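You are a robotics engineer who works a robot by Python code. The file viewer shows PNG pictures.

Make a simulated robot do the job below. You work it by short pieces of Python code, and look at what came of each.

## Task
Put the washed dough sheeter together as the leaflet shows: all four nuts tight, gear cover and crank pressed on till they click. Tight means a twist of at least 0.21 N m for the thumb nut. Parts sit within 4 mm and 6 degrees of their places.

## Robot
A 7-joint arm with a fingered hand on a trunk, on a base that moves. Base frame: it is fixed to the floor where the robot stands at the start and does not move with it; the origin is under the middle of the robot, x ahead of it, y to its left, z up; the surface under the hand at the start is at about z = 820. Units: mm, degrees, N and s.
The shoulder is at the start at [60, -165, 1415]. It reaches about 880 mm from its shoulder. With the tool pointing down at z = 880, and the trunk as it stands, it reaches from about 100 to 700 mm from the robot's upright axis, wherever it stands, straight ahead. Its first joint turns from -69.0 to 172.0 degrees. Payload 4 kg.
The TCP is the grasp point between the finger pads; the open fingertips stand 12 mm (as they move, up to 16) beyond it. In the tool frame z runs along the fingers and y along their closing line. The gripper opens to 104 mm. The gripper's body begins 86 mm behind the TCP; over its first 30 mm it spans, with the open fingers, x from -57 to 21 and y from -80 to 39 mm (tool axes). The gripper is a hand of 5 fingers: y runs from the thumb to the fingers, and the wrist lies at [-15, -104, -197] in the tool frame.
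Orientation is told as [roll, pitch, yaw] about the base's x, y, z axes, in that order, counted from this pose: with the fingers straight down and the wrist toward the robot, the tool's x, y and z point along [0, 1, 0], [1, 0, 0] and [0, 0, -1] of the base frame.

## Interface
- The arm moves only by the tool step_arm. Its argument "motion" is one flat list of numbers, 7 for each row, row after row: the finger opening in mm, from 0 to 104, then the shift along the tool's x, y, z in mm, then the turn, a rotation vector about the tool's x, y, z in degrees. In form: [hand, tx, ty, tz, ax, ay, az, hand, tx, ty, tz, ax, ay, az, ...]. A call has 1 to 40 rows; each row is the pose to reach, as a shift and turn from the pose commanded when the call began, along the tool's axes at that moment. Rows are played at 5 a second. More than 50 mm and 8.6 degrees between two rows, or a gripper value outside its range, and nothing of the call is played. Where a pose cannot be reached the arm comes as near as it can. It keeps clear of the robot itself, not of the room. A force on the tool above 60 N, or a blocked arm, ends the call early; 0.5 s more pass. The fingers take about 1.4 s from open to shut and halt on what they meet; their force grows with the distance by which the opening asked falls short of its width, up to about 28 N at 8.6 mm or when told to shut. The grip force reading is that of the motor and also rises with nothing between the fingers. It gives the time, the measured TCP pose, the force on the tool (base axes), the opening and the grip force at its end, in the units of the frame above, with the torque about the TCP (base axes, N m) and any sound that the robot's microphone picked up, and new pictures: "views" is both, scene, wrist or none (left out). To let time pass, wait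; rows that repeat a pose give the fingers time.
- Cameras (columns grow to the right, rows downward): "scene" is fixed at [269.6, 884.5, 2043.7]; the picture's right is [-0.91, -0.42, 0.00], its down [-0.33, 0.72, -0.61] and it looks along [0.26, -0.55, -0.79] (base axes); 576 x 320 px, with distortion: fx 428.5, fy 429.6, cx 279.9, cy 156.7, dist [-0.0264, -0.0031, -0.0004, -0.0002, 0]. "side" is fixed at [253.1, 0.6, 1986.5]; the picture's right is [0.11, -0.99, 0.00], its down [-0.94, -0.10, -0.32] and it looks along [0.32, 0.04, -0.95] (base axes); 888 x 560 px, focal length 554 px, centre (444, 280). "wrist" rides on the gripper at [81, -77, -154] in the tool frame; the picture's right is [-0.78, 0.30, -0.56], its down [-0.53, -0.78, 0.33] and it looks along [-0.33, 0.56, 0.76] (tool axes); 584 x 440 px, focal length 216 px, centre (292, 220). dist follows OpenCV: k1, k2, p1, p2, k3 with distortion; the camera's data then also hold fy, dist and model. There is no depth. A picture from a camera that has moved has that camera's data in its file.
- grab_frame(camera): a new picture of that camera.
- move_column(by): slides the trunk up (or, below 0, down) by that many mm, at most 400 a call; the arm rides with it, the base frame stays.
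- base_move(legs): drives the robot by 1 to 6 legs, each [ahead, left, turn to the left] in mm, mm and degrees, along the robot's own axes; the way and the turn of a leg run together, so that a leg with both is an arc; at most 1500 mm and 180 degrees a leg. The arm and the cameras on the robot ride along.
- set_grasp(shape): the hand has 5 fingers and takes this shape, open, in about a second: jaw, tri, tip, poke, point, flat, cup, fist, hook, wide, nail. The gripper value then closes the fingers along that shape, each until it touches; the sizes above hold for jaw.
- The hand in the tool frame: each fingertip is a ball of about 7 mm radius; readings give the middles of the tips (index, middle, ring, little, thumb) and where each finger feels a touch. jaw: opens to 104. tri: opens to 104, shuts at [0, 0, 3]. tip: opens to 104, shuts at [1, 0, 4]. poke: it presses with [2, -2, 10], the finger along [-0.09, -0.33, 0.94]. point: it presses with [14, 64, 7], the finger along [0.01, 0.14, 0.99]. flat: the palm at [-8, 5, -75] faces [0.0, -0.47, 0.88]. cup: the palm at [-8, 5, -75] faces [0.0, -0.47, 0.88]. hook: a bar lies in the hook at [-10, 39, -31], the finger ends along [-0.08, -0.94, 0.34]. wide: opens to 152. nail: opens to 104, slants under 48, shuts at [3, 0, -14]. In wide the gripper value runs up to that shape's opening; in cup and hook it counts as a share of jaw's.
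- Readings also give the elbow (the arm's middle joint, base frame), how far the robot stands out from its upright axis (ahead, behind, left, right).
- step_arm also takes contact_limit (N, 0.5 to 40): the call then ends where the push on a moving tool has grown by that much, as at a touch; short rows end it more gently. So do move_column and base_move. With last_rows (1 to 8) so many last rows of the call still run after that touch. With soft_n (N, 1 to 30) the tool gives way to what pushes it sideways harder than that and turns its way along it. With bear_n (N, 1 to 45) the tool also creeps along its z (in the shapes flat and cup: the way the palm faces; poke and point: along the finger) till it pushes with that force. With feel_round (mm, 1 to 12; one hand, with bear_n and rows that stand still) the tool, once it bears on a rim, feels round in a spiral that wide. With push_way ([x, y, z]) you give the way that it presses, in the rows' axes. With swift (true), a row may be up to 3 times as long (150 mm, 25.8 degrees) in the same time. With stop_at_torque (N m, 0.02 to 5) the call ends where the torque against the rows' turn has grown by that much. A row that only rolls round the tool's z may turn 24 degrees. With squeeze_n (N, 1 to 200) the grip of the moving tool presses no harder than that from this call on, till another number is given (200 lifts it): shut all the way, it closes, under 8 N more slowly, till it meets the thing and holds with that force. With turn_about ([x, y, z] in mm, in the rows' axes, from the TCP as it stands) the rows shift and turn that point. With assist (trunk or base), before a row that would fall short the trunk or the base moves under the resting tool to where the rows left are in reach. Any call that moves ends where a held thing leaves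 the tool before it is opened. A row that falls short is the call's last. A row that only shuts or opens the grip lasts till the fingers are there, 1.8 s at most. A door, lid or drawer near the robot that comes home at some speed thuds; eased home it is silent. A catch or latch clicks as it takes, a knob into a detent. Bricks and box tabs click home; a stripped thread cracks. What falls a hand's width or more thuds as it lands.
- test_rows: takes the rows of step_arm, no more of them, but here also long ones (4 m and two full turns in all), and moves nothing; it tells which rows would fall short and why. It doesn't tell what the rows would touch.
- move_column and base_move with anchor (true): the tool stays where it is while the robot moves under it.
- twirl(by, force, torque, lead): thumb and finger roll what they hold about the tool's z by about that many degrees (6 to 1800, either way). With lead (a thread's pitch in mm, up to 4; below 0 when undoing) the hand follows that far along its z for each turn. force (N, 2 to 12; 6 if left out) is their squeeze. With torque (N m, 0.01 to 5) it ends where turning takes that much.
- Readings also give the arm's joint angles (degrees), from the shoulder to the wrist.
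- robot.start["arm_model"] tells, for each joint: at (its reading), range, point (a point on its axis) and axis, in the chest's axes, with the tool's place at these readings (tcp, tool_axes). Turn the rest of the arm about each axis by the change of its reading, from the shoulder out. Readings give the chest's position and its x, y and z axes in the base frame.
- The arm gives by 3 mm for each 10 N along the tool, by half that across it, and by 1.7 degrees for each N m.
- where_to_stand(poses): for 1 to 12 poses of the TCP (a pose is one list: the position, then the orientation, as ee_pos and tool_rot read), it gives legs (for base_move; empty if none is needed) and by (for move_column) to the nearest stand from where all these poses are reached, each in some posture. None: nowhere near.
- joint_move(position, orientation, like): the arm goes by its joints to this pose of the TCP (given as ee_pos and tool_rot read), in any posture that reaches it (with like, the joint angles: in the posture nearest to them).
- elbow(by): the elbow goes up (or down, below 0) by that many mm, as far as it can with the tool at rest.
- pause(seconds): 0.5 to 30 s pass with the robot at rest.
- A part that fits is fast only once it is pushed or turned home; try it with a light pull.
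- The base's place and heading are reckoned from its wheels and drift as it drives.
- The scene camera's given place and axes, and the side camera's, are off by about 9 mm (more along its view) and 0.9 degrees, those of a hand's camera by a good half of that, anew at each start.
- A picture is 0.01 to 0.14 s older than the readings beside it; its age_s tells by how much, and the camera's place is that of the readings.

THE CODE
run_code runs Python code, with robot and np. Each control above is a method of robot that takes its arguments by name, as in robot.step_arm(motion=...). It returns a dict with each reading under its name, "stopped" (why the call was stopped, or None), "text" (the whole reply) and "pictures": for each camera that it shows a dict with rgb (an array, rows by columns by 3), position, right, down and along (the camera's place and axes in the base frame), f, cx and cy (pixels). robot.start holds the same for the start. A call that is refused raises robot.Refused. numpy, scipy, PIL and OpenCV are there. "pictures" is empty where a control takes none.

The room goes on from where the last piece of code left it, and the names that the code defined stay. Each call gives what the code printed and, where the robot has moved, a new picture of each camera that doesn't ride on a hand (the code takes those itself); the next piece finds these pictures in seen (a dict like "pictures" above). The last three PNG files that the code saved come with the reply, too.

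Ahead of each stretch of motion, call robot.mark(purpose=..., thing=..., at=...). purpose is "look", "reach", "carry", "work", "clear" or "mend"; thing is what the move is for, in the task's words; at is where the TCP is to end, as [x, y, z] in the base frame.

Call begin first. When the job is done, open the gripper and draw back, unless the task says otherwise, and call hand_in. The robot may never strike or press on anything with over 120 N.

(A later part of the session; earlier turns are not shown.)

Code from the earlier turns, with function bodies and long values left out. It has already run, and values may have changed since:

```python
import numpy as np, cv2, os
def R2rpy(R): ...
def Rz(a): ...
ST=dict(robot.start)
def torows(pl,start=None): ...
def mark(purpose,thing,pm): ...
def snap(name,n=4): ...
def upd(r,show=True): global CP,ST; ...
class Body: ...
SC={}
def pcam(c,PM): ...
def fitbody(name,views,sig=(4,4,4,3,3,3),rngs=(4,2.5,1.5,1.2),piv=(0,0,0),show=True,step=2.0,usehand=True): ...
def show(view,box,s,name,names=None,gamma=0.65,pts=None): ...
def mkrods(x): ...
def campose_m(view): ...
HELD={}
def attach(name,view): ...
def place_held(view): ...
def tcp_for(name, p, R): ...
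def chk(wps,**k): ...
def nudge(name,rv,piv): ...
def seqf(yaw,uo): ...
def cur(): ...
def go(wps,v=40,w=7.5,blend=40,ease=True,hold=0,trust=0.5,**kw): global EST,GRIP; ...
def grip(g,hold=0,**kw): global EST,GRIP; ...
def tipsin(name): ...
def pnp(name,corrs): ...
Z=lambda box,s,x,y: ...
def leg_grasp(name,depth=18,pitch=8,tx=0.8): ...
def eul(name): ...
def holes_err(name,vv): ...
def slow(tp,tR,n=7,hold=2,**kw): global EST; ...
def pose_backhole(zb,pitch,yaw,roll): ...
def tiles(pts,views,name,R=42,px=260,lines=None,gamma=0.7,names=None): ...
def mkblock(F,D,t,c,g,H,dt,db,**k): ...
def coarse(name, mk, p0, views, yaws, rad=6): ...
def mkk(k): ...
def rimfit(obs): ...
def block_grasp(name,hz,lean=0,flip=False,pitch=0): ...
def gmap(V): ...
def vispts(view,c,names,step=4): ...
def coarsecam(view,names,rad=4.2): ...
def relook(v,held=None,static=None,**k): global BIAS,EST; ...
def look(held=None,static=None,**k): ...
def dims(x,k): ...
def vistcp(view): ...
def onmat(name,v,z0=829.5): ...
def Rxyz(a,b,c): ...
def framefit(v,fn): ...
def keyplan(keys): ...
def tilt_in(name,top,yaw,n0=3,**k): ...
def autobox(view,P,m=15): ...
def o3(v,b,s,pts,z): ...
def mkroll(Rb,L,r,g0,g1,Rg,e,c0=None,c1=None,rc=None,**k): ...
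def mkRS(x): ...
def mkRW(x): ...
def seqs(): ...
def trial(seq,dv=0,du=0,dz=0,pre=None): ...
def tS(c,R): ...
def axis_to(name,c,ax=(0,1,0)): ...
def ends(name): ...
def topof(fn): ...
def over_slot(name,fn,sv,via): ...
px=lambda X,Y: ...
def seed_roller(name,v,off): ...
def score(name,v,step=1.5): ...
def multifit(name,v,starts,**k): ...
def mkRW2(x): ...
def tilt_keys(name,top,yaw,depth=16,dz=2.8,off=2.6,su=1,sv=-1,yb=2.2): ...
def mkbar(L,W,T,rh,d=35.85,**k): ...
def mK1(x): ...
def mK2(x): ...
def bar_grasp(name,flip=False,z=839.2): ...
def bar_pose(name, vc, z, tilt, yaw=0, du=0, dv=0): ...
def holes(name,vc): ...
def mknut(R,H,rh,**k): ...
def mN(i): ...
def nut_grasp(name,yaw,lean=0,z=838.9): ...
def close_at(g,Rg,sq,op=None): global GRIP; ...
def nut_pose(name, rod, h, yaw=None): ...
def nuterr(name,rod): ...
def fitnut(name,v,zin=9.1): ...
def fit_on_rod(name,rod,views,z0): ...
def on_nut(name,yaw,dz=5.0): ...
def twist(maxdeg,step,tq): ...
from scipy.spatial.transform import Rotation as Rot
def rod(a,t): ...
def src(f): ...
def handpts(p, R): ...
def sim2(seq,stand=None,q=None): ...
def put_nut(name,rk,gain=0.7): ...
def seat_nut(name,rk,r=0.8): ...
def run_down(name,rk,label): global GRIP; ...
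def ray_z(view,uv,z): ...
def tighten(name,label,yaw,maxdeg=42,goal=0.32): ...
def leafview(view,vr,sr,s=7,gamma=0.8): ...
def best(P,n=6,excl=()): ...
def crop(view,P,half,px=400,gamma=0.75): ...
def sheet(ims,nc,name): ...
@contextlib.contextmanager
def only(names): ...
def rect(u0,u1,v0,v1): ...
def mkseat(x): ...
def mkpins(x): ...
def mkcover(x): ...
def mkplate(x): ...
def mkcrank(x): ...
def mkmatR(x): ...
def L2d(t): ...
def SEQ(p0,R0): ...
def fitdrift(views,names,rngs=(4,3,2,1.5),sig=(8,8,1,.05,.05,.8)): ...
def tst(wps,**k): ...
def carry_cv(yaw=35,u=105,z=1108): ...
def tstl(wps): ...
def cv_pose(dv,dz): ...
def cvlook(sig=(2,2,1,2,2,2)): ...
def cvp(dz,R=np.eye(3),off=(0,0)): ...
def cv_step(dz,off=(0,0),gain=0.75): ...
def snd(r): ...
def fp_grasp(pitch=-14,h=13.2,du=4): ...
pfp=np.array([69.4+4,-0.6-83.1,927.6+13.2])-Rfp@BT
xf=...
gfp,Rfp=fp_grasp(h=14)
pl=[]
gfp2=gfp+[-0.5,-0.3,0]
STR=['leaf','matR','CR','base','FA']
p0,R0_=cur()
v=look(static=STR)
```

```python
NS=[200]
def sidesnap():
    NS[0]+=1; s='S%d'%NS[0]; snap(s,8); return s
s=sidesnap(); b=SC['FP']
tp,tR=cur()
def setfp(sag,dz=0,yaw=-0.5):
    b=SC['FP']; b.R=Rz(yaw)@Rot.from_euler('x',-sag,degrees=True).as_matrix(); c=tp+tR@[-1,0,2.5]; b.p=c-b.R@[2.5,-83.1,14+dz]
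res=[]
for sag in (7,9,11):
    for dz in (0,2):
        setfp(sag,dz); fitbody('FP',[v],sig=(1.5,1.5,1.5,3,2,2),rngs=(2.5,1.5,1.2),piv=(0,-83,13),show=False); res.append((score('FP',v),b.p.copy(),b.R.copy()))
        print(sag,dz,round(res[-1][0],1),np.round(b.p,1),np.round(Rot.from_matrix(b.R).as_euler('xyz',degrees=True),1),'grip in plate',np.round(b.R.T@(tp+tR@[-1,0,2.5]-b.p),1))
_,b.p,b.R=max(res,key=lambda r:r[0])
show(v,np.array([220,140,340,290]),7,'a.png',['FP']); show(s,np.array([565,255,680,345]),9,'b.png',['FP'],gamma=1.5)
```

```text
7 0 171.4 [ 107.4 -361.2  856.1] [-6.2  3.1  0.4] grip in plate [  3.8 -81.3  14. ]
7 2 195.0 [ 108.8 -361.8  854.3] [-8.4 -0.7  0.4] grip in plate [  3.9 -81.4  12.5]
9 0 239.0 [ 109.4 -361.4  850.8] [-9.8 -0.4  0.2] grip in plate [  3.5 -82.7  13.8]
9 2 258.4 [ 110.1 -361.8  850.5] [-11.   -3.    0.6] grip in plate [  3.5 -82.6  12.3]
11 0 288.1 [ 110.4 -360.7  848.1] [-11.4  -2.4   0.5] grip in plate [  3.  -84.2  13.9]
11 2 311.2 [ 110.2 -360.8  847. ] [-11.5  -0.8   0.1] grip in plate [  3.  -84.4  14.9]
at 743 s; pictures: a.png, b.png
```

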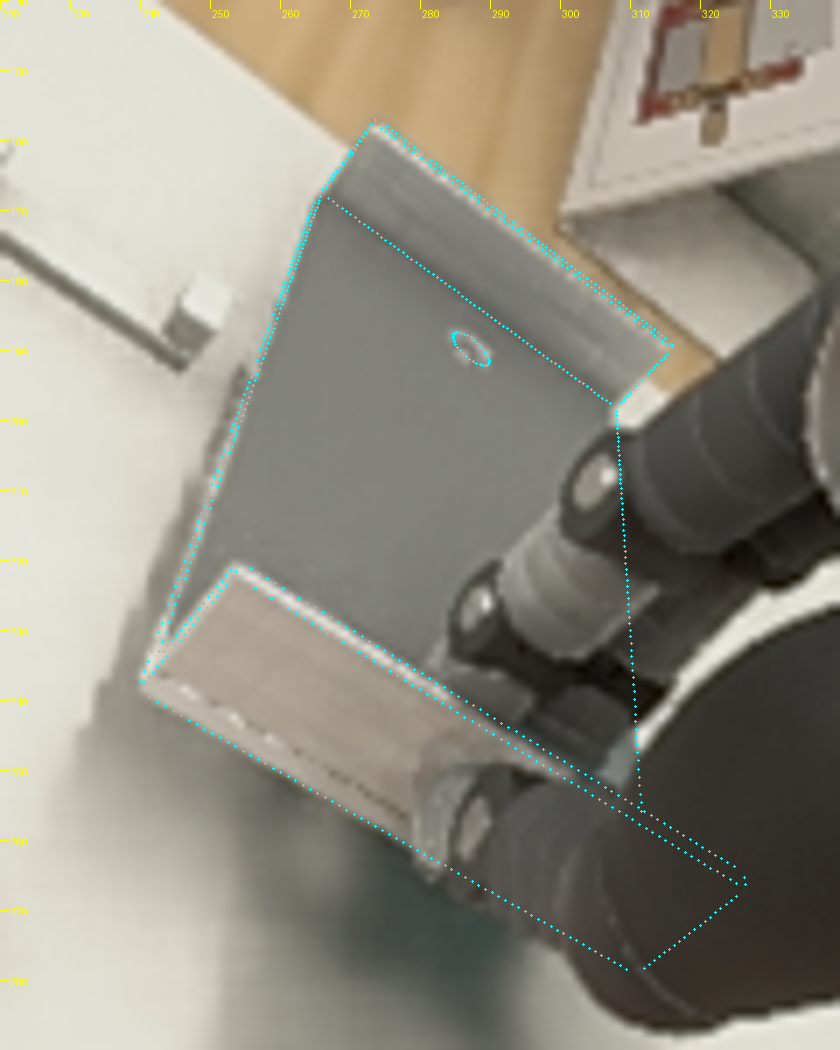

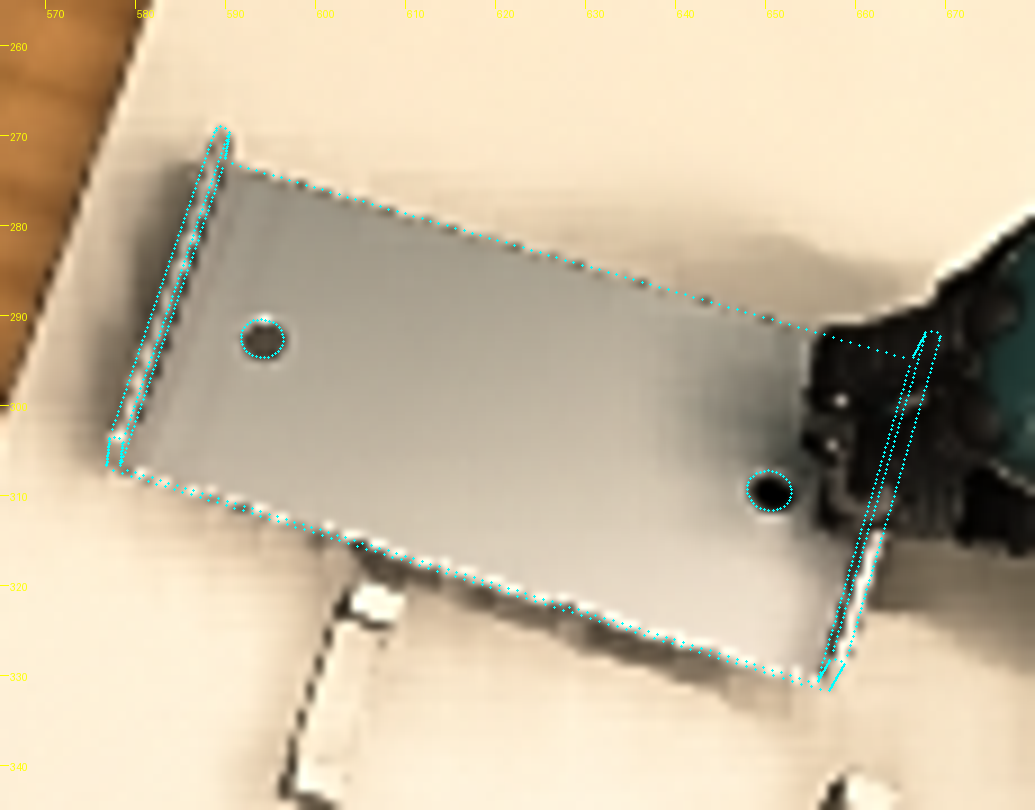

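```python
attach('FP',v); b=SC['FP']
tp2,tR2=tcp_for('FP',[108,-350,900],np.eye(3)); print(np.round(tp2,1),np.round(R2rpy(tR2),1))
PIN=np.array([69.45,-0.6,927.6])
def fp_pose(dz,du=0,dv=0,R=np.eye(3)): return tcp_for('FP',PIN+[du-0.3,dv,dz],R)
rest=[tcp_for('FP',[115,-320,990],np.eye(3)),tcp_for('FP',[115,-60,1000],np.eye(3)),fp_pose(40,du=12),fp_pose(0)]
tstl([(tp2,tR2)]+rest); sim2([('lev',[(tp2,tR2)]),('carry',rest)])
slow(tp2,tR2,n=6,hold=2)
v=look(static=STR); s=sidesnap()
def fpfit(views,sags=(0,2,5)):
    b=SC['FP']; p0,R0_=b.p.copy(),b.R.copy(); res=[]; piv=np.array([3,-84,14.5])
    for a in sags:
        b.R=R0_@Rot.from_euler('x',-a,degrees=True).as_matrix(); b.p=p0+R0_@piv-b.R@piv
        fitbody('FP',views,sig=(1.2,1.2,1.2,3,2,2),rngs=(3,2,1.5,1.2),piv=piv,show=False); res.append((score('FP',views[0]),b.p.copy(),b.R.copy()))
    _,b.p,b.R=max(res,key=lambda r:r[0]); attach('FP',views[0]); tp,tR=cur()
    print([round(r[0]) for r in res],np.round(b.p,1),np.round(Rot.from_matrix(b.R).as_euler('xyz',degrees=True),2),'grip in plate',np.round(b.R.T@(tp+tR@[-1,0,2.5]-b.p),1))
fpfit([v,s]); print(ST['fingertips'],ST.get('touch'))
show(v,np.array([220,140,340,290]),7,'a.png',['FP']); show(s,np.array([580,250,700,345]),9,'b.png',['FP'],gamma=1.5)
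```

```text
[ 110.  -435.4  917.2] [  1.1 -25.3  89.4]
every row is in reach
 lev    err    0 clear  303 lim  17 leaf arm 280 hand 208 cam 363 [  33   62  -55   47  147  -82 -117] [-149 -564 1207]
 carry  err    0 clear   73 lim  17 leaf arm 103 hand  74 cam 212 [ 37  47 -60  90 118 -39 -74] [-116 -499 1158]
t 744.5 stop None | M [ 108.4 -434.6  915.2] [  1.1 -25.5  89.1] F [ 0.1  0.1 -2.2] T [-0.18  0.01 -0.04] gap 0.2 gf 28.3 q [  33   63  -54   49  147  -81 -117] elb [-155 -570 1205] {'mean force': [0.51, 0.21, -1.61], 'touch': [[8.5, 4.1, 0.0], [-8.9, 4.5, 1.3], None, None, [0.0, -1.7, 3.7]]}
W180 cam [ 0.1  -0.43 -2.3  -0.08 -0.05 -0.01] n 496 med 0.35
  vis TCP [ 109.1 -434.8  915.8] [1.14, -25.52, 89.2] vis-read [-0.9  0.2  1.4]
[273, 335, 214] [ 106.3 -350.2  896.4] [-1.83 -0.67  0.64] grip in plate [  3.1 -84.1  14.4]
[[8.3, 7.6, 3.5], [-9.3, 6.3, 4.6], [-25.1, -4.0, -65.4], [-37.3, -6.2, -71.4], [-1.0, -6.0, 1.9]] [[8.5, 4.1, 0.0], [-8.9, 4.5, 1.3], None, None, [0.0, -1.7, 3.7]]
at 745 s; pictures: scene, side, a.png, b.png
```

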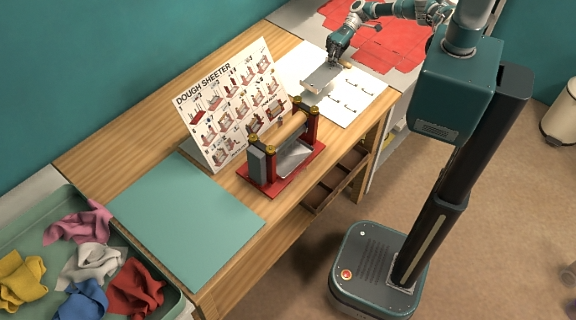

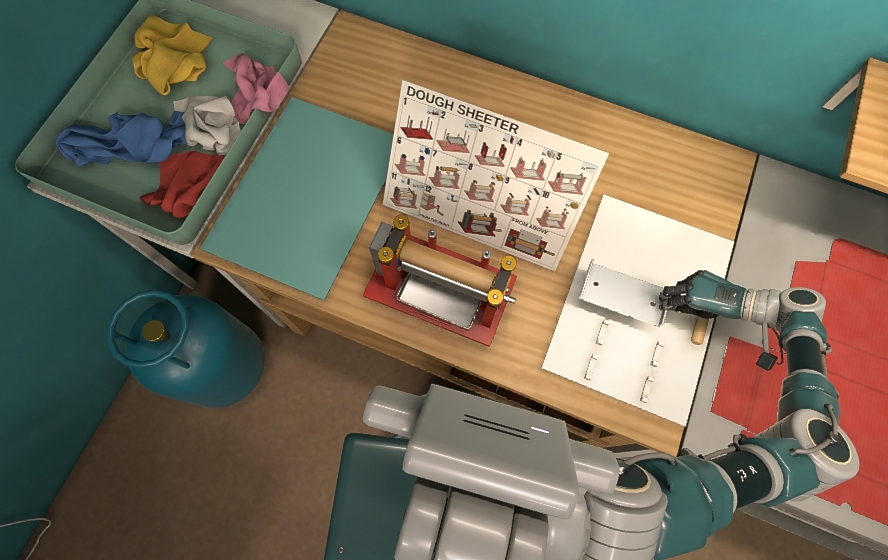

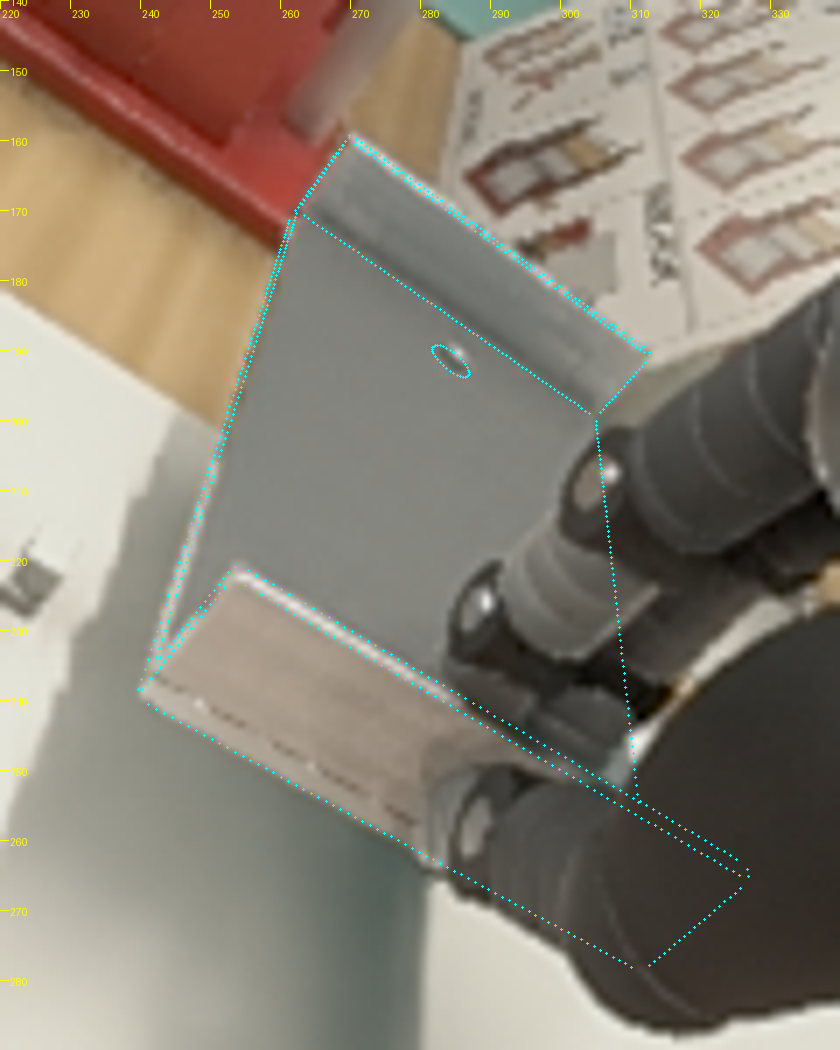

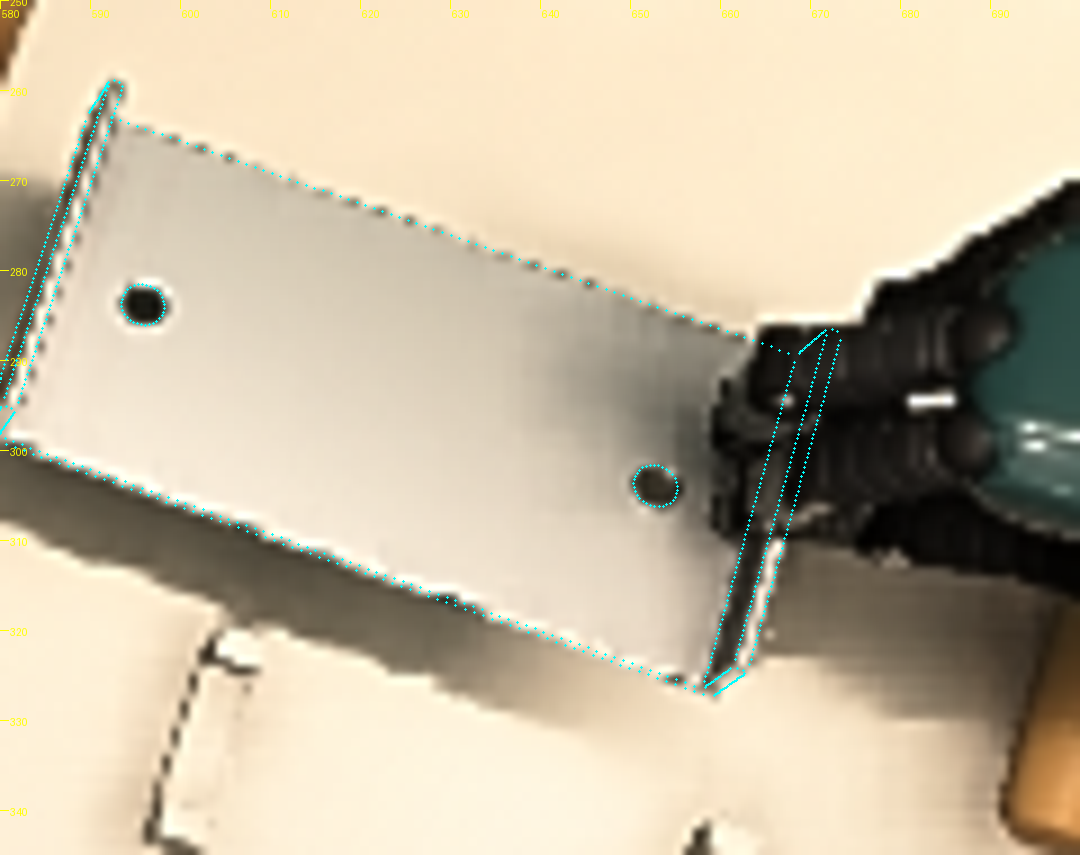

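```python
b=SC['FP']; I3=np.eye(3)
hov=fp_pose(24,du=2)
wps=[tcp_for('FP',[112,-290,965],I3),tcp_for('FP',[112,-70,974],I3),tcp_for('FP',[92,-2,970],I3),hov]
tst(wps+[fp_pose(0)],v=32)
go(wps,v=32,hold=2)
STP=['base','leaf','FA','FB','K1','K2','RW','RS','N3','N4','N2','pins']
v=look(static=STP); s=sidesnap()
def holes():
    b=SC['FP']; H=[b.p+b.R@[xf[10],sg*xf[8],0] for sg in(1,-1)]
    print(' far hole-pin',np.round(H[0]-[69.4,59.35,927.6],1),'near',np.round(H[1]-[69.45,-60.5,927.6],1))
fpfit([v]); holes(); print(ST['fingertips'],ST.get('touch'))
show(v,np.array([180,120,400,330]),5,'a.png',['FP']+STP); show(s,np.array([400,190,540,310]),8,'b.png',['FP','pins','N3','N2'],gamma=1.2)
```

```text
16 every row is in reach
t 748.1 stop None | M [ 72.7 -86.5 968.2] [  2.  -27.3  88.3] F [ 0.1 -0.1 -1. ] T [-0.15 -0.02  0.02] gap 0.2 gf 27.7 q [ 41  50 -63  92 122 -37 -73] elb [-111 -508 1175] {'mean force': [0.04, 0.15, -2.16], 'touch': [[8.0, 3.3, 1.2], [-10.0, 3.8, 2.4], None, None, [-1.1, -1.9, 3.7]]}
W181 cam [-1.39  0.23 -1.78 -0.21  0.13  0.16] n 787 med 0.4
  vis TCP [ 71.7 -86.4 967.4] [1.87, -27.21, 88.64] vis-read [-2.3  0.4  0.3]
[244, 206, 132] [ 67.6  -4.8 951.9] [ 0.78 -0.21  0.37] grip in plate [  4.5 -80.3  14.3]
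 far hole-pin [-1.9 -4.4 25.2] near [-1.2 -4.1 23.5]
[[6.9, 7.3, 3.9], [-10.7, 7.3, 4.0], [-25.1, -4.0, -65.4], [-37.3, -6.2, -71.4], [-1.0, -6.0, 1.9]] [[8.0, 3.3, 1.2], [-10.0, 3.8, 2.4], None, None, [-1.1, -1.9, 3.7]]
at 748 s; pictures: scene, side, a.png, b.png
```

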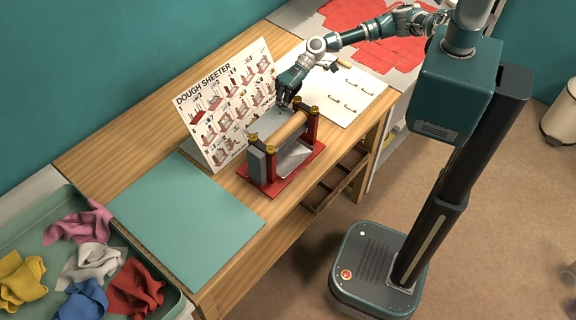

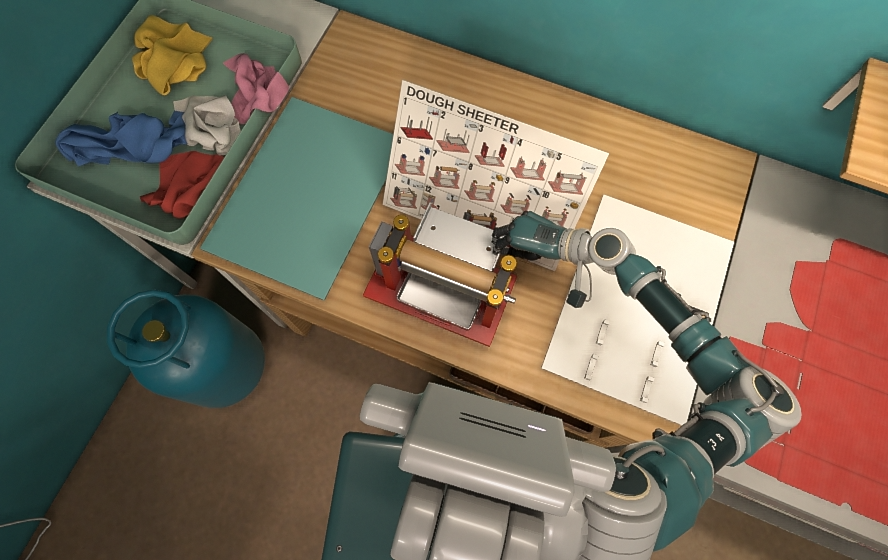

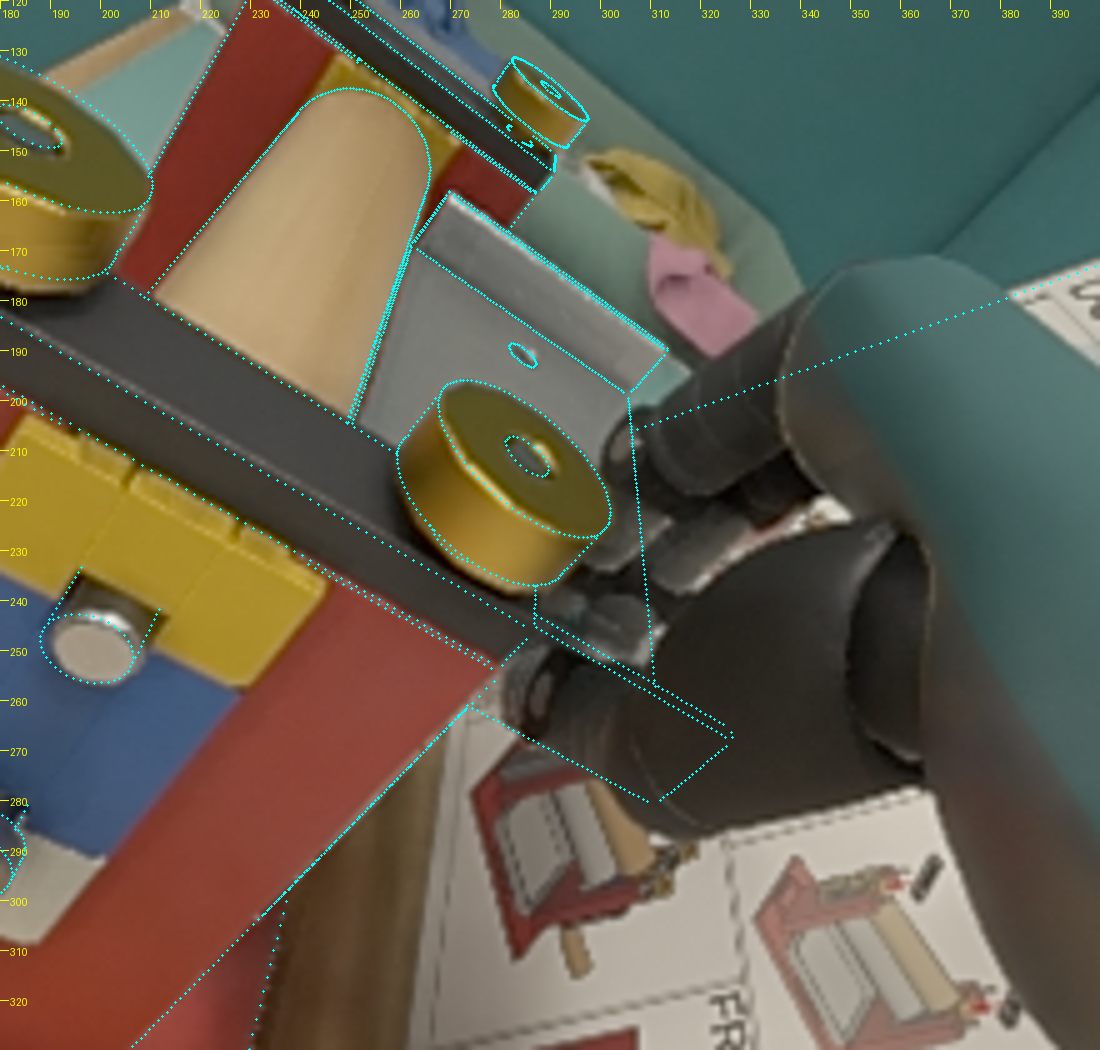

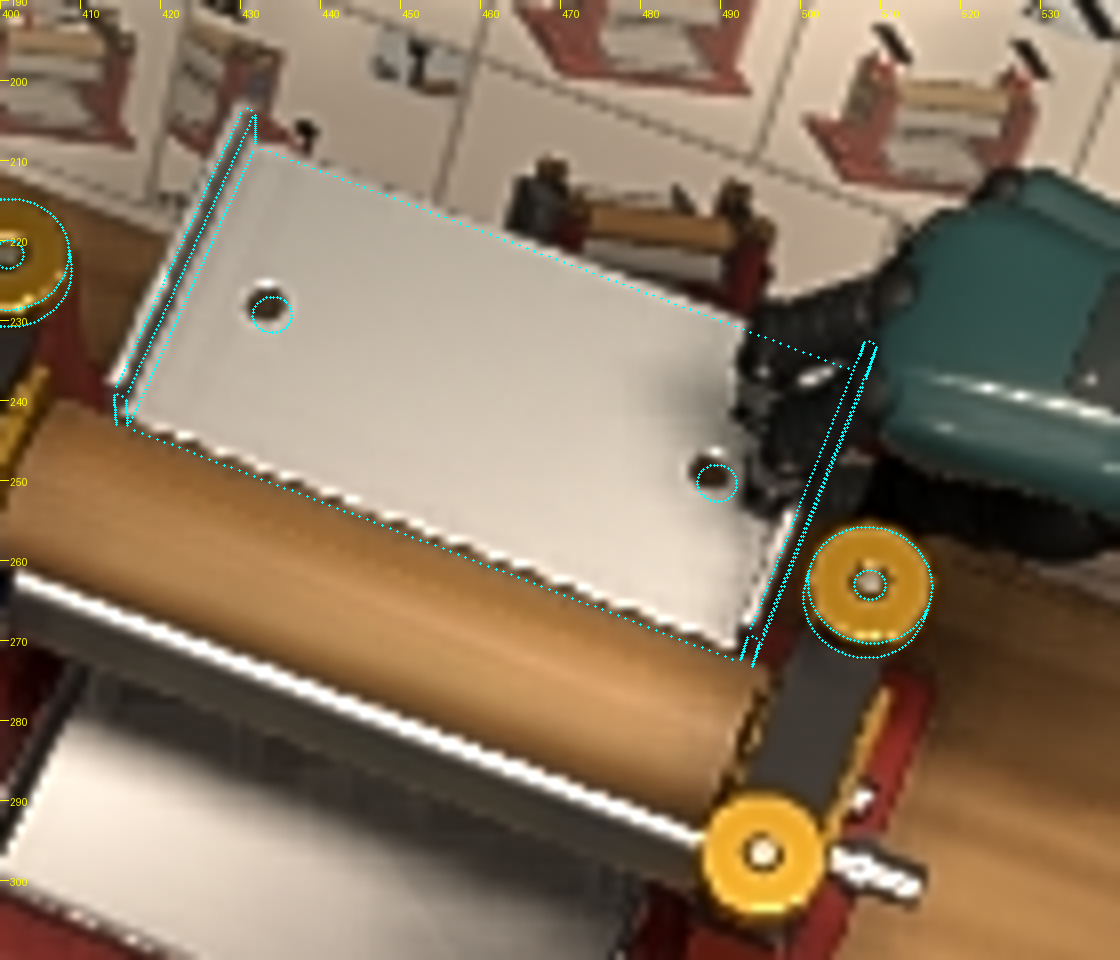

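```python
HFP=dict(HELD)
def fpfit2(v,s,sig=(1.0,1.0,1.0,2,1.5,1.5)):
    b=SC['FP']; tp,tR=cur(); piv=np.array([3.1,-84.1,14.4]); b.p=tp+tR@[-1,0,2.5]-b.R@piv
    fitbody('FP',[v,s],sig=sig,rngs=(2.5,1.8,1.3),piv=piv,show=False,step=1.4); attach('FP',v)
    print(np.round(b.p,1),np.round(Rot.from_matrix(b.R).as_euler('xyz',degrees=True),2),'grip in plate',np.round(b.R.T@(tp+tR@[-1,0,2.5]-b.p),1)); holes()
fpfit2(v,s)
show(v,np.array([235,145,335,265]),8,'a.png',['FP']); show(s,np.array([405,195,520,285]),10,'b.png',['FP','N3','N2'],gamma=1.2)
SC['tips']=Body(circs=[((69.4,59.35,941.6),(0,0,1),2.6),((69.45,-60.5,941.6),(0,0,1),2.6)])
with only(['pins','tips','N2','N3','RW','base']): show('S_b',np.array([405,205,520,285]),10,'c.png',['pins','tips','N3','N2'],gamma=1.0)
del SC['tips']
```

```text
[ 69.6  -2.3 952.6] [-0.24 -0.18  0.56] grip in plate [  2.3 -83.   12.2]
 far hole-pin [-0.1 -1.9 24.8] near [ 1.  -1.6 25.3]
at 748 s; pictures: a.png, b.png, c.png
```

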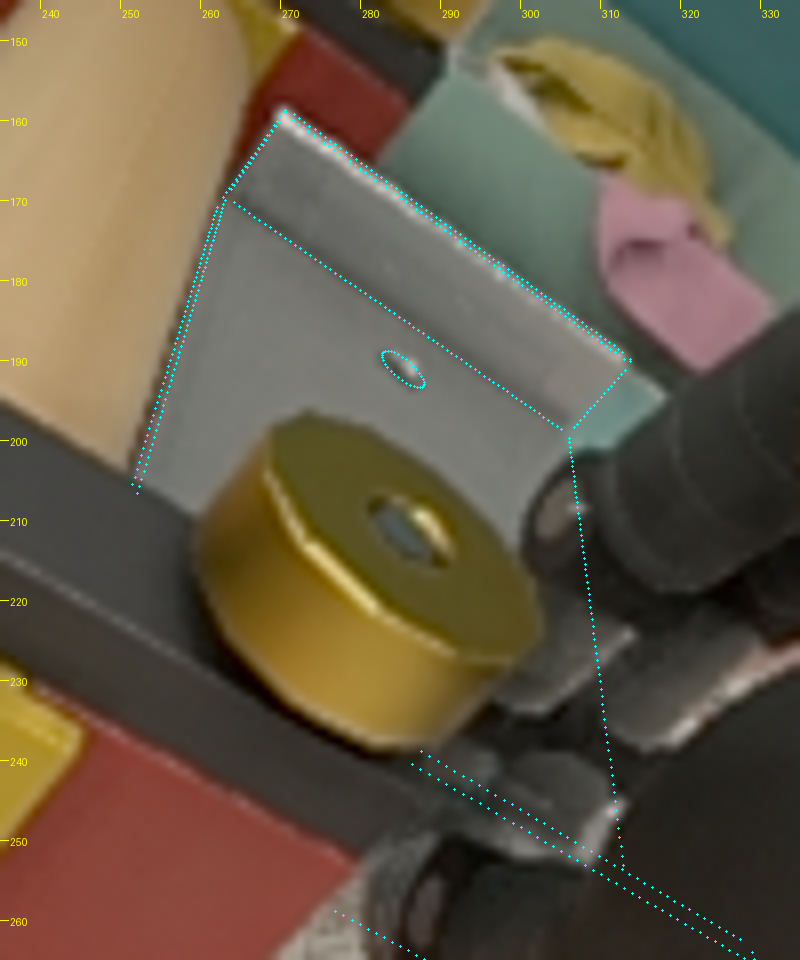

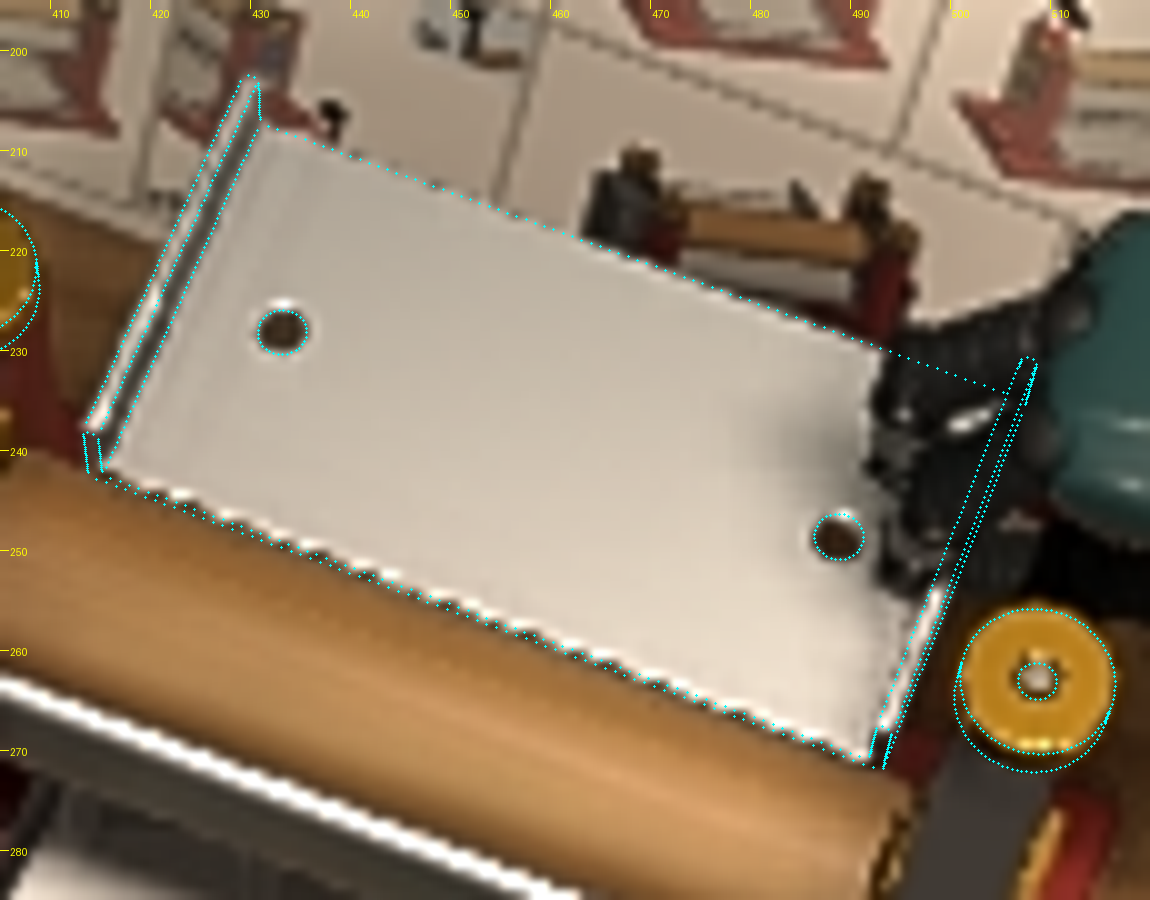

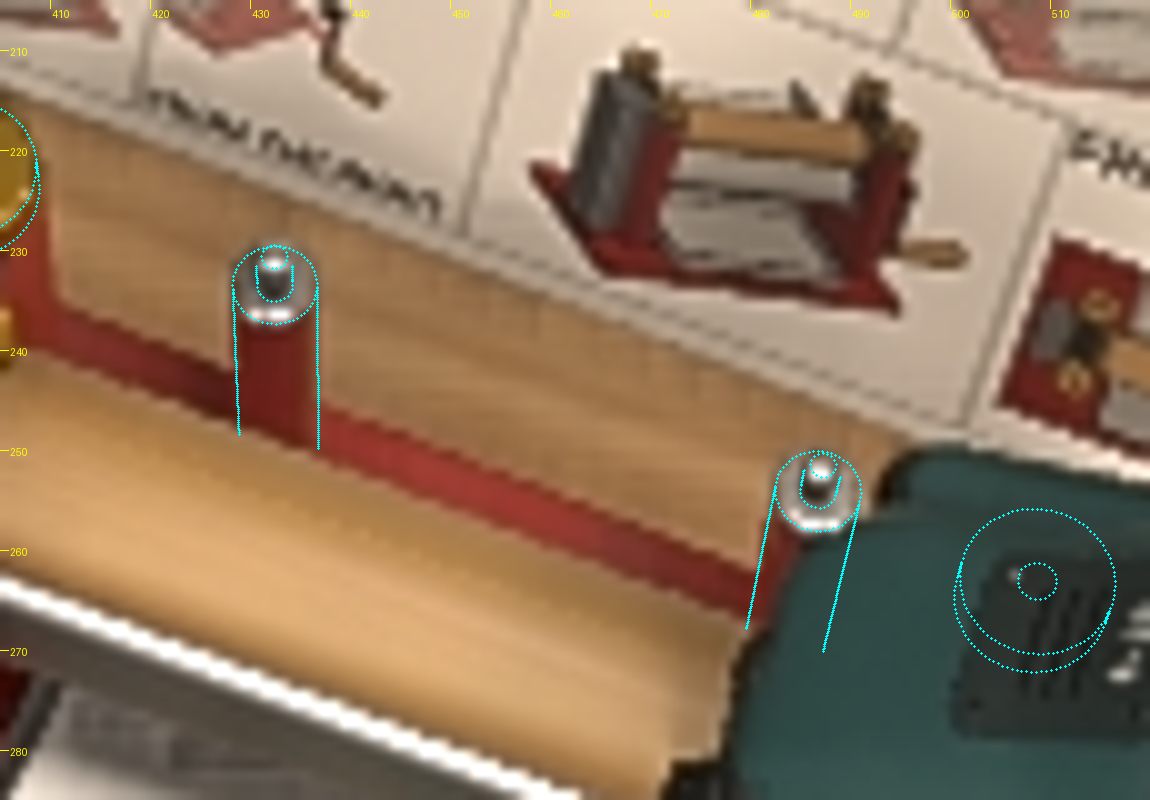

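```python
def fp_step(dz,gain=0.8,gr=0.6):
    b=SC['FP']; Rh=Rot.from_rotvec((1-gr)*Rot.from_matrix(b.R).as_rotvec()).as_matrix()
    c=PIN+[-0.3,0,dz]; c[:2]+=(1-gain)*(b.p[:2]-c[:2]); return tcp_for('FP',c,Rh)
slow(*fp_step(16.5),n=3,hold=2)
v=look(static=STP); s=sidesnap(); fpfit2(v,s)
show(v,np.array([235,145,375,285]),7,'a.png',['FP']); show(s,np.array([405,195,520,285]),10,'b.png',['FP','N3','N2'],gamma=1.2)
```

```text
t 749.2 stop None | M [ 72.2 -84.8 959.9] [  1.7 -27.4  87.9] F [-0.  -0.3 -2. ] T [-0.15  0.02  0.01] gap 0.2 gf 28.5 q [ 40  49 -63  92 122 -36 -74] elb [-116 -506 1168] {'mean force': [-0.41, -0.07, -1.7], 'touch': [[8.3, 3.8, 0.9], [-10.3, 4.4, 2.2], None, None, [-0.8, -2.3, 3.8]]}
W182 cam [-0.91 -0.36 -1.69 -0.2   0.19  0.29] n 751 med 0.4
  vis TCP [ 71.8 -84.5 959.3] [1.53, -27.34, 88.35] vis-read [-2.2  0.6  0.1]
[ 70.2  -0.4 943.9] [ 0.43 -0.85  0.27] grip in plate [  2.4 -82.9  13.8]
 far hole-pin [ 0.8  0.  16.8] near [ 1.3  0.3 15.9]
at 749 s; pictures: scene, side, a.png, b.png
```

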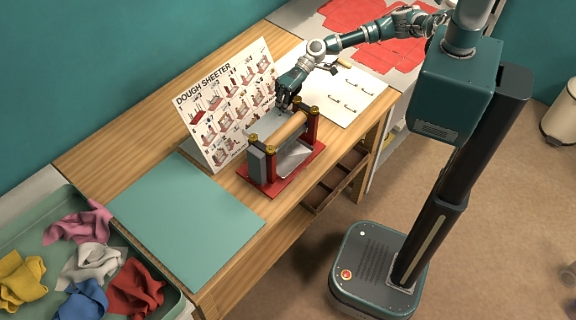

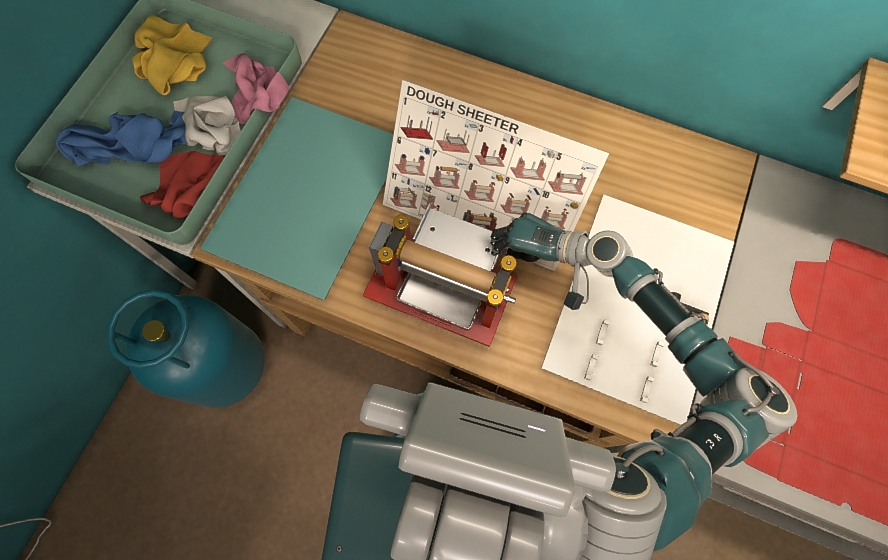

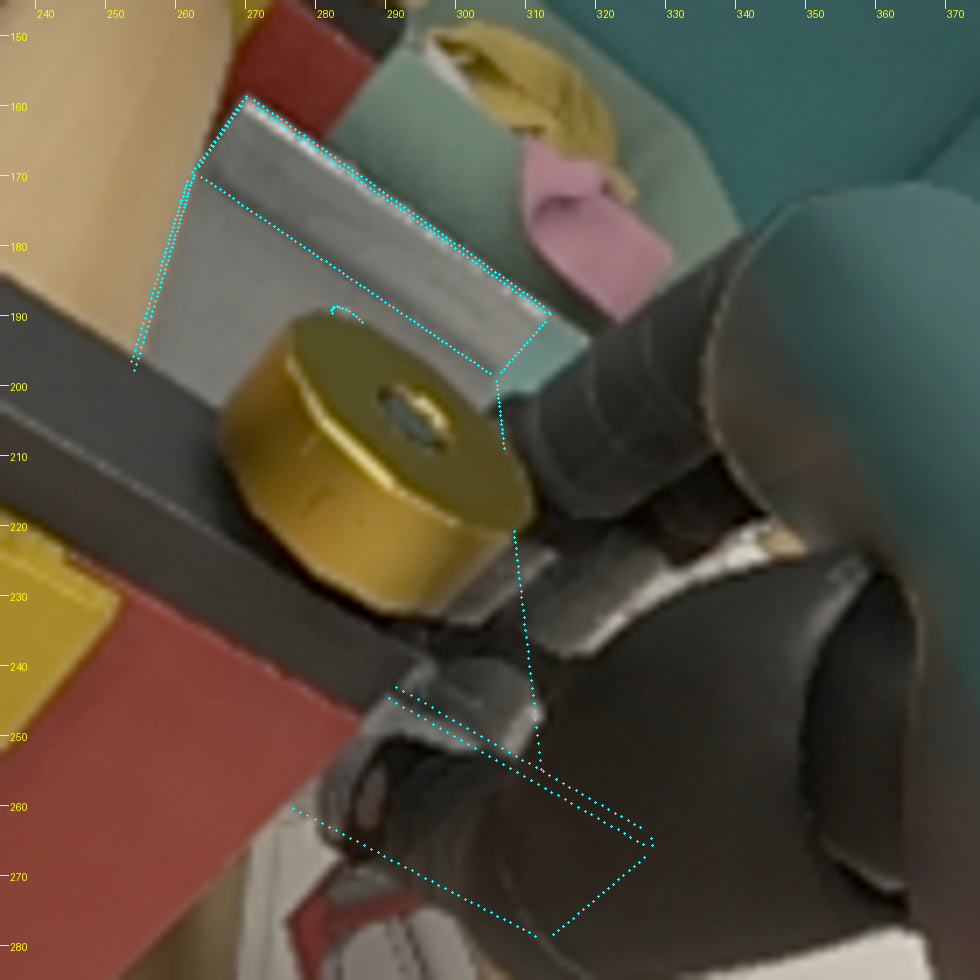

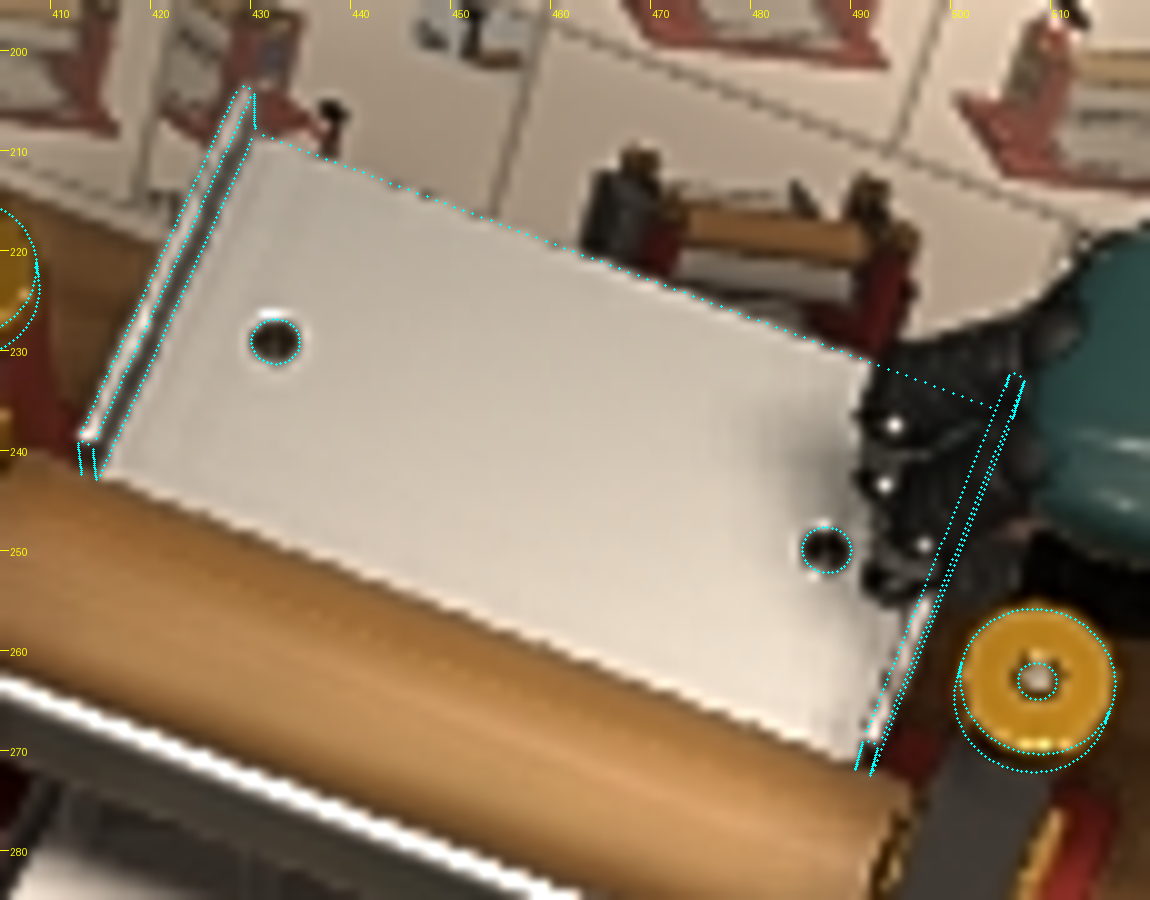

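```python
p0,R0_=cur()
r=upd(robot.step_arm(motion=torows(keyplan([((p0+[-0.8,0,-1.5],R0_),1),((p0+[-0.8,0,-19],R0_),7)])),contact_limit=4)); print(snd(r))
v=look(static=STP); s=sidesnap(); fpfit2(v,s,sig=(1.5,1.5,1.5,3,1.5,1.5)); print(ST['fingertips'],ST.get('touch'))
show(v,np.array([235,145,375,285]),7,'a.png',['FP']); show(s,np.array([405,195,520,285]),10,'b.png',['FP','N3','N2'],gamma=1.2)
```

```text
t 751.4 stop stopped in row 8: the force on the tool changed by as much as was asked; the commanded pose now lies on the row's line, as far along as the tool got | M [ 70.7 -83.  945.1] [  1.7 -27.5  88. ] F [-1.2  0.1  0.5] T [-0.07  0.02  0.04] gap 0.2 gf 27.9 q [ 38  48 -62  90 122 -36 -76] elb [-115 -502 1160] {'touch': [[7.0, 3.8, 1.3], [-9.6, 3.1, 1.9], None, None, [-2.7, -2.4, 2.8]], 'stopped in row 8': "the force on the tool changed by as much as was asked; the commanded pose now lies on the row's line, as far along as the tool got"}
None
W183 cam [-1.46  0.27 -2.65 -0.15  0.17  0.15] n 723 med 0.46
  vis TCP [ 70.2 -83.9 945.3] [1.56, -27.47, 88.32] vis-read [-2.6 -0.4  0.5]
[ 70.2   0.1 929.1] [ 0.03  0.69 -0.18] grip in plate [  1.  -82.9  14. ]
 far hole-pin [1.3 0.6 1.6] near [0.9 0.8 1.5]
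[[7.7, 4.4, 4.6], [-9.2, 4.8, 3.1], [-25.1, -4.0, -65.4], [-37.3, -6.2, -71.4], [-2.4, -4.2, 2.1]] [[7.0, 3.8, 1.3], [-9.6, 3.1, 1.9], None, None, [-2.7, -2.4, 2.8]]
at 751 s; pictures: scene, side, a.png, b.png
```

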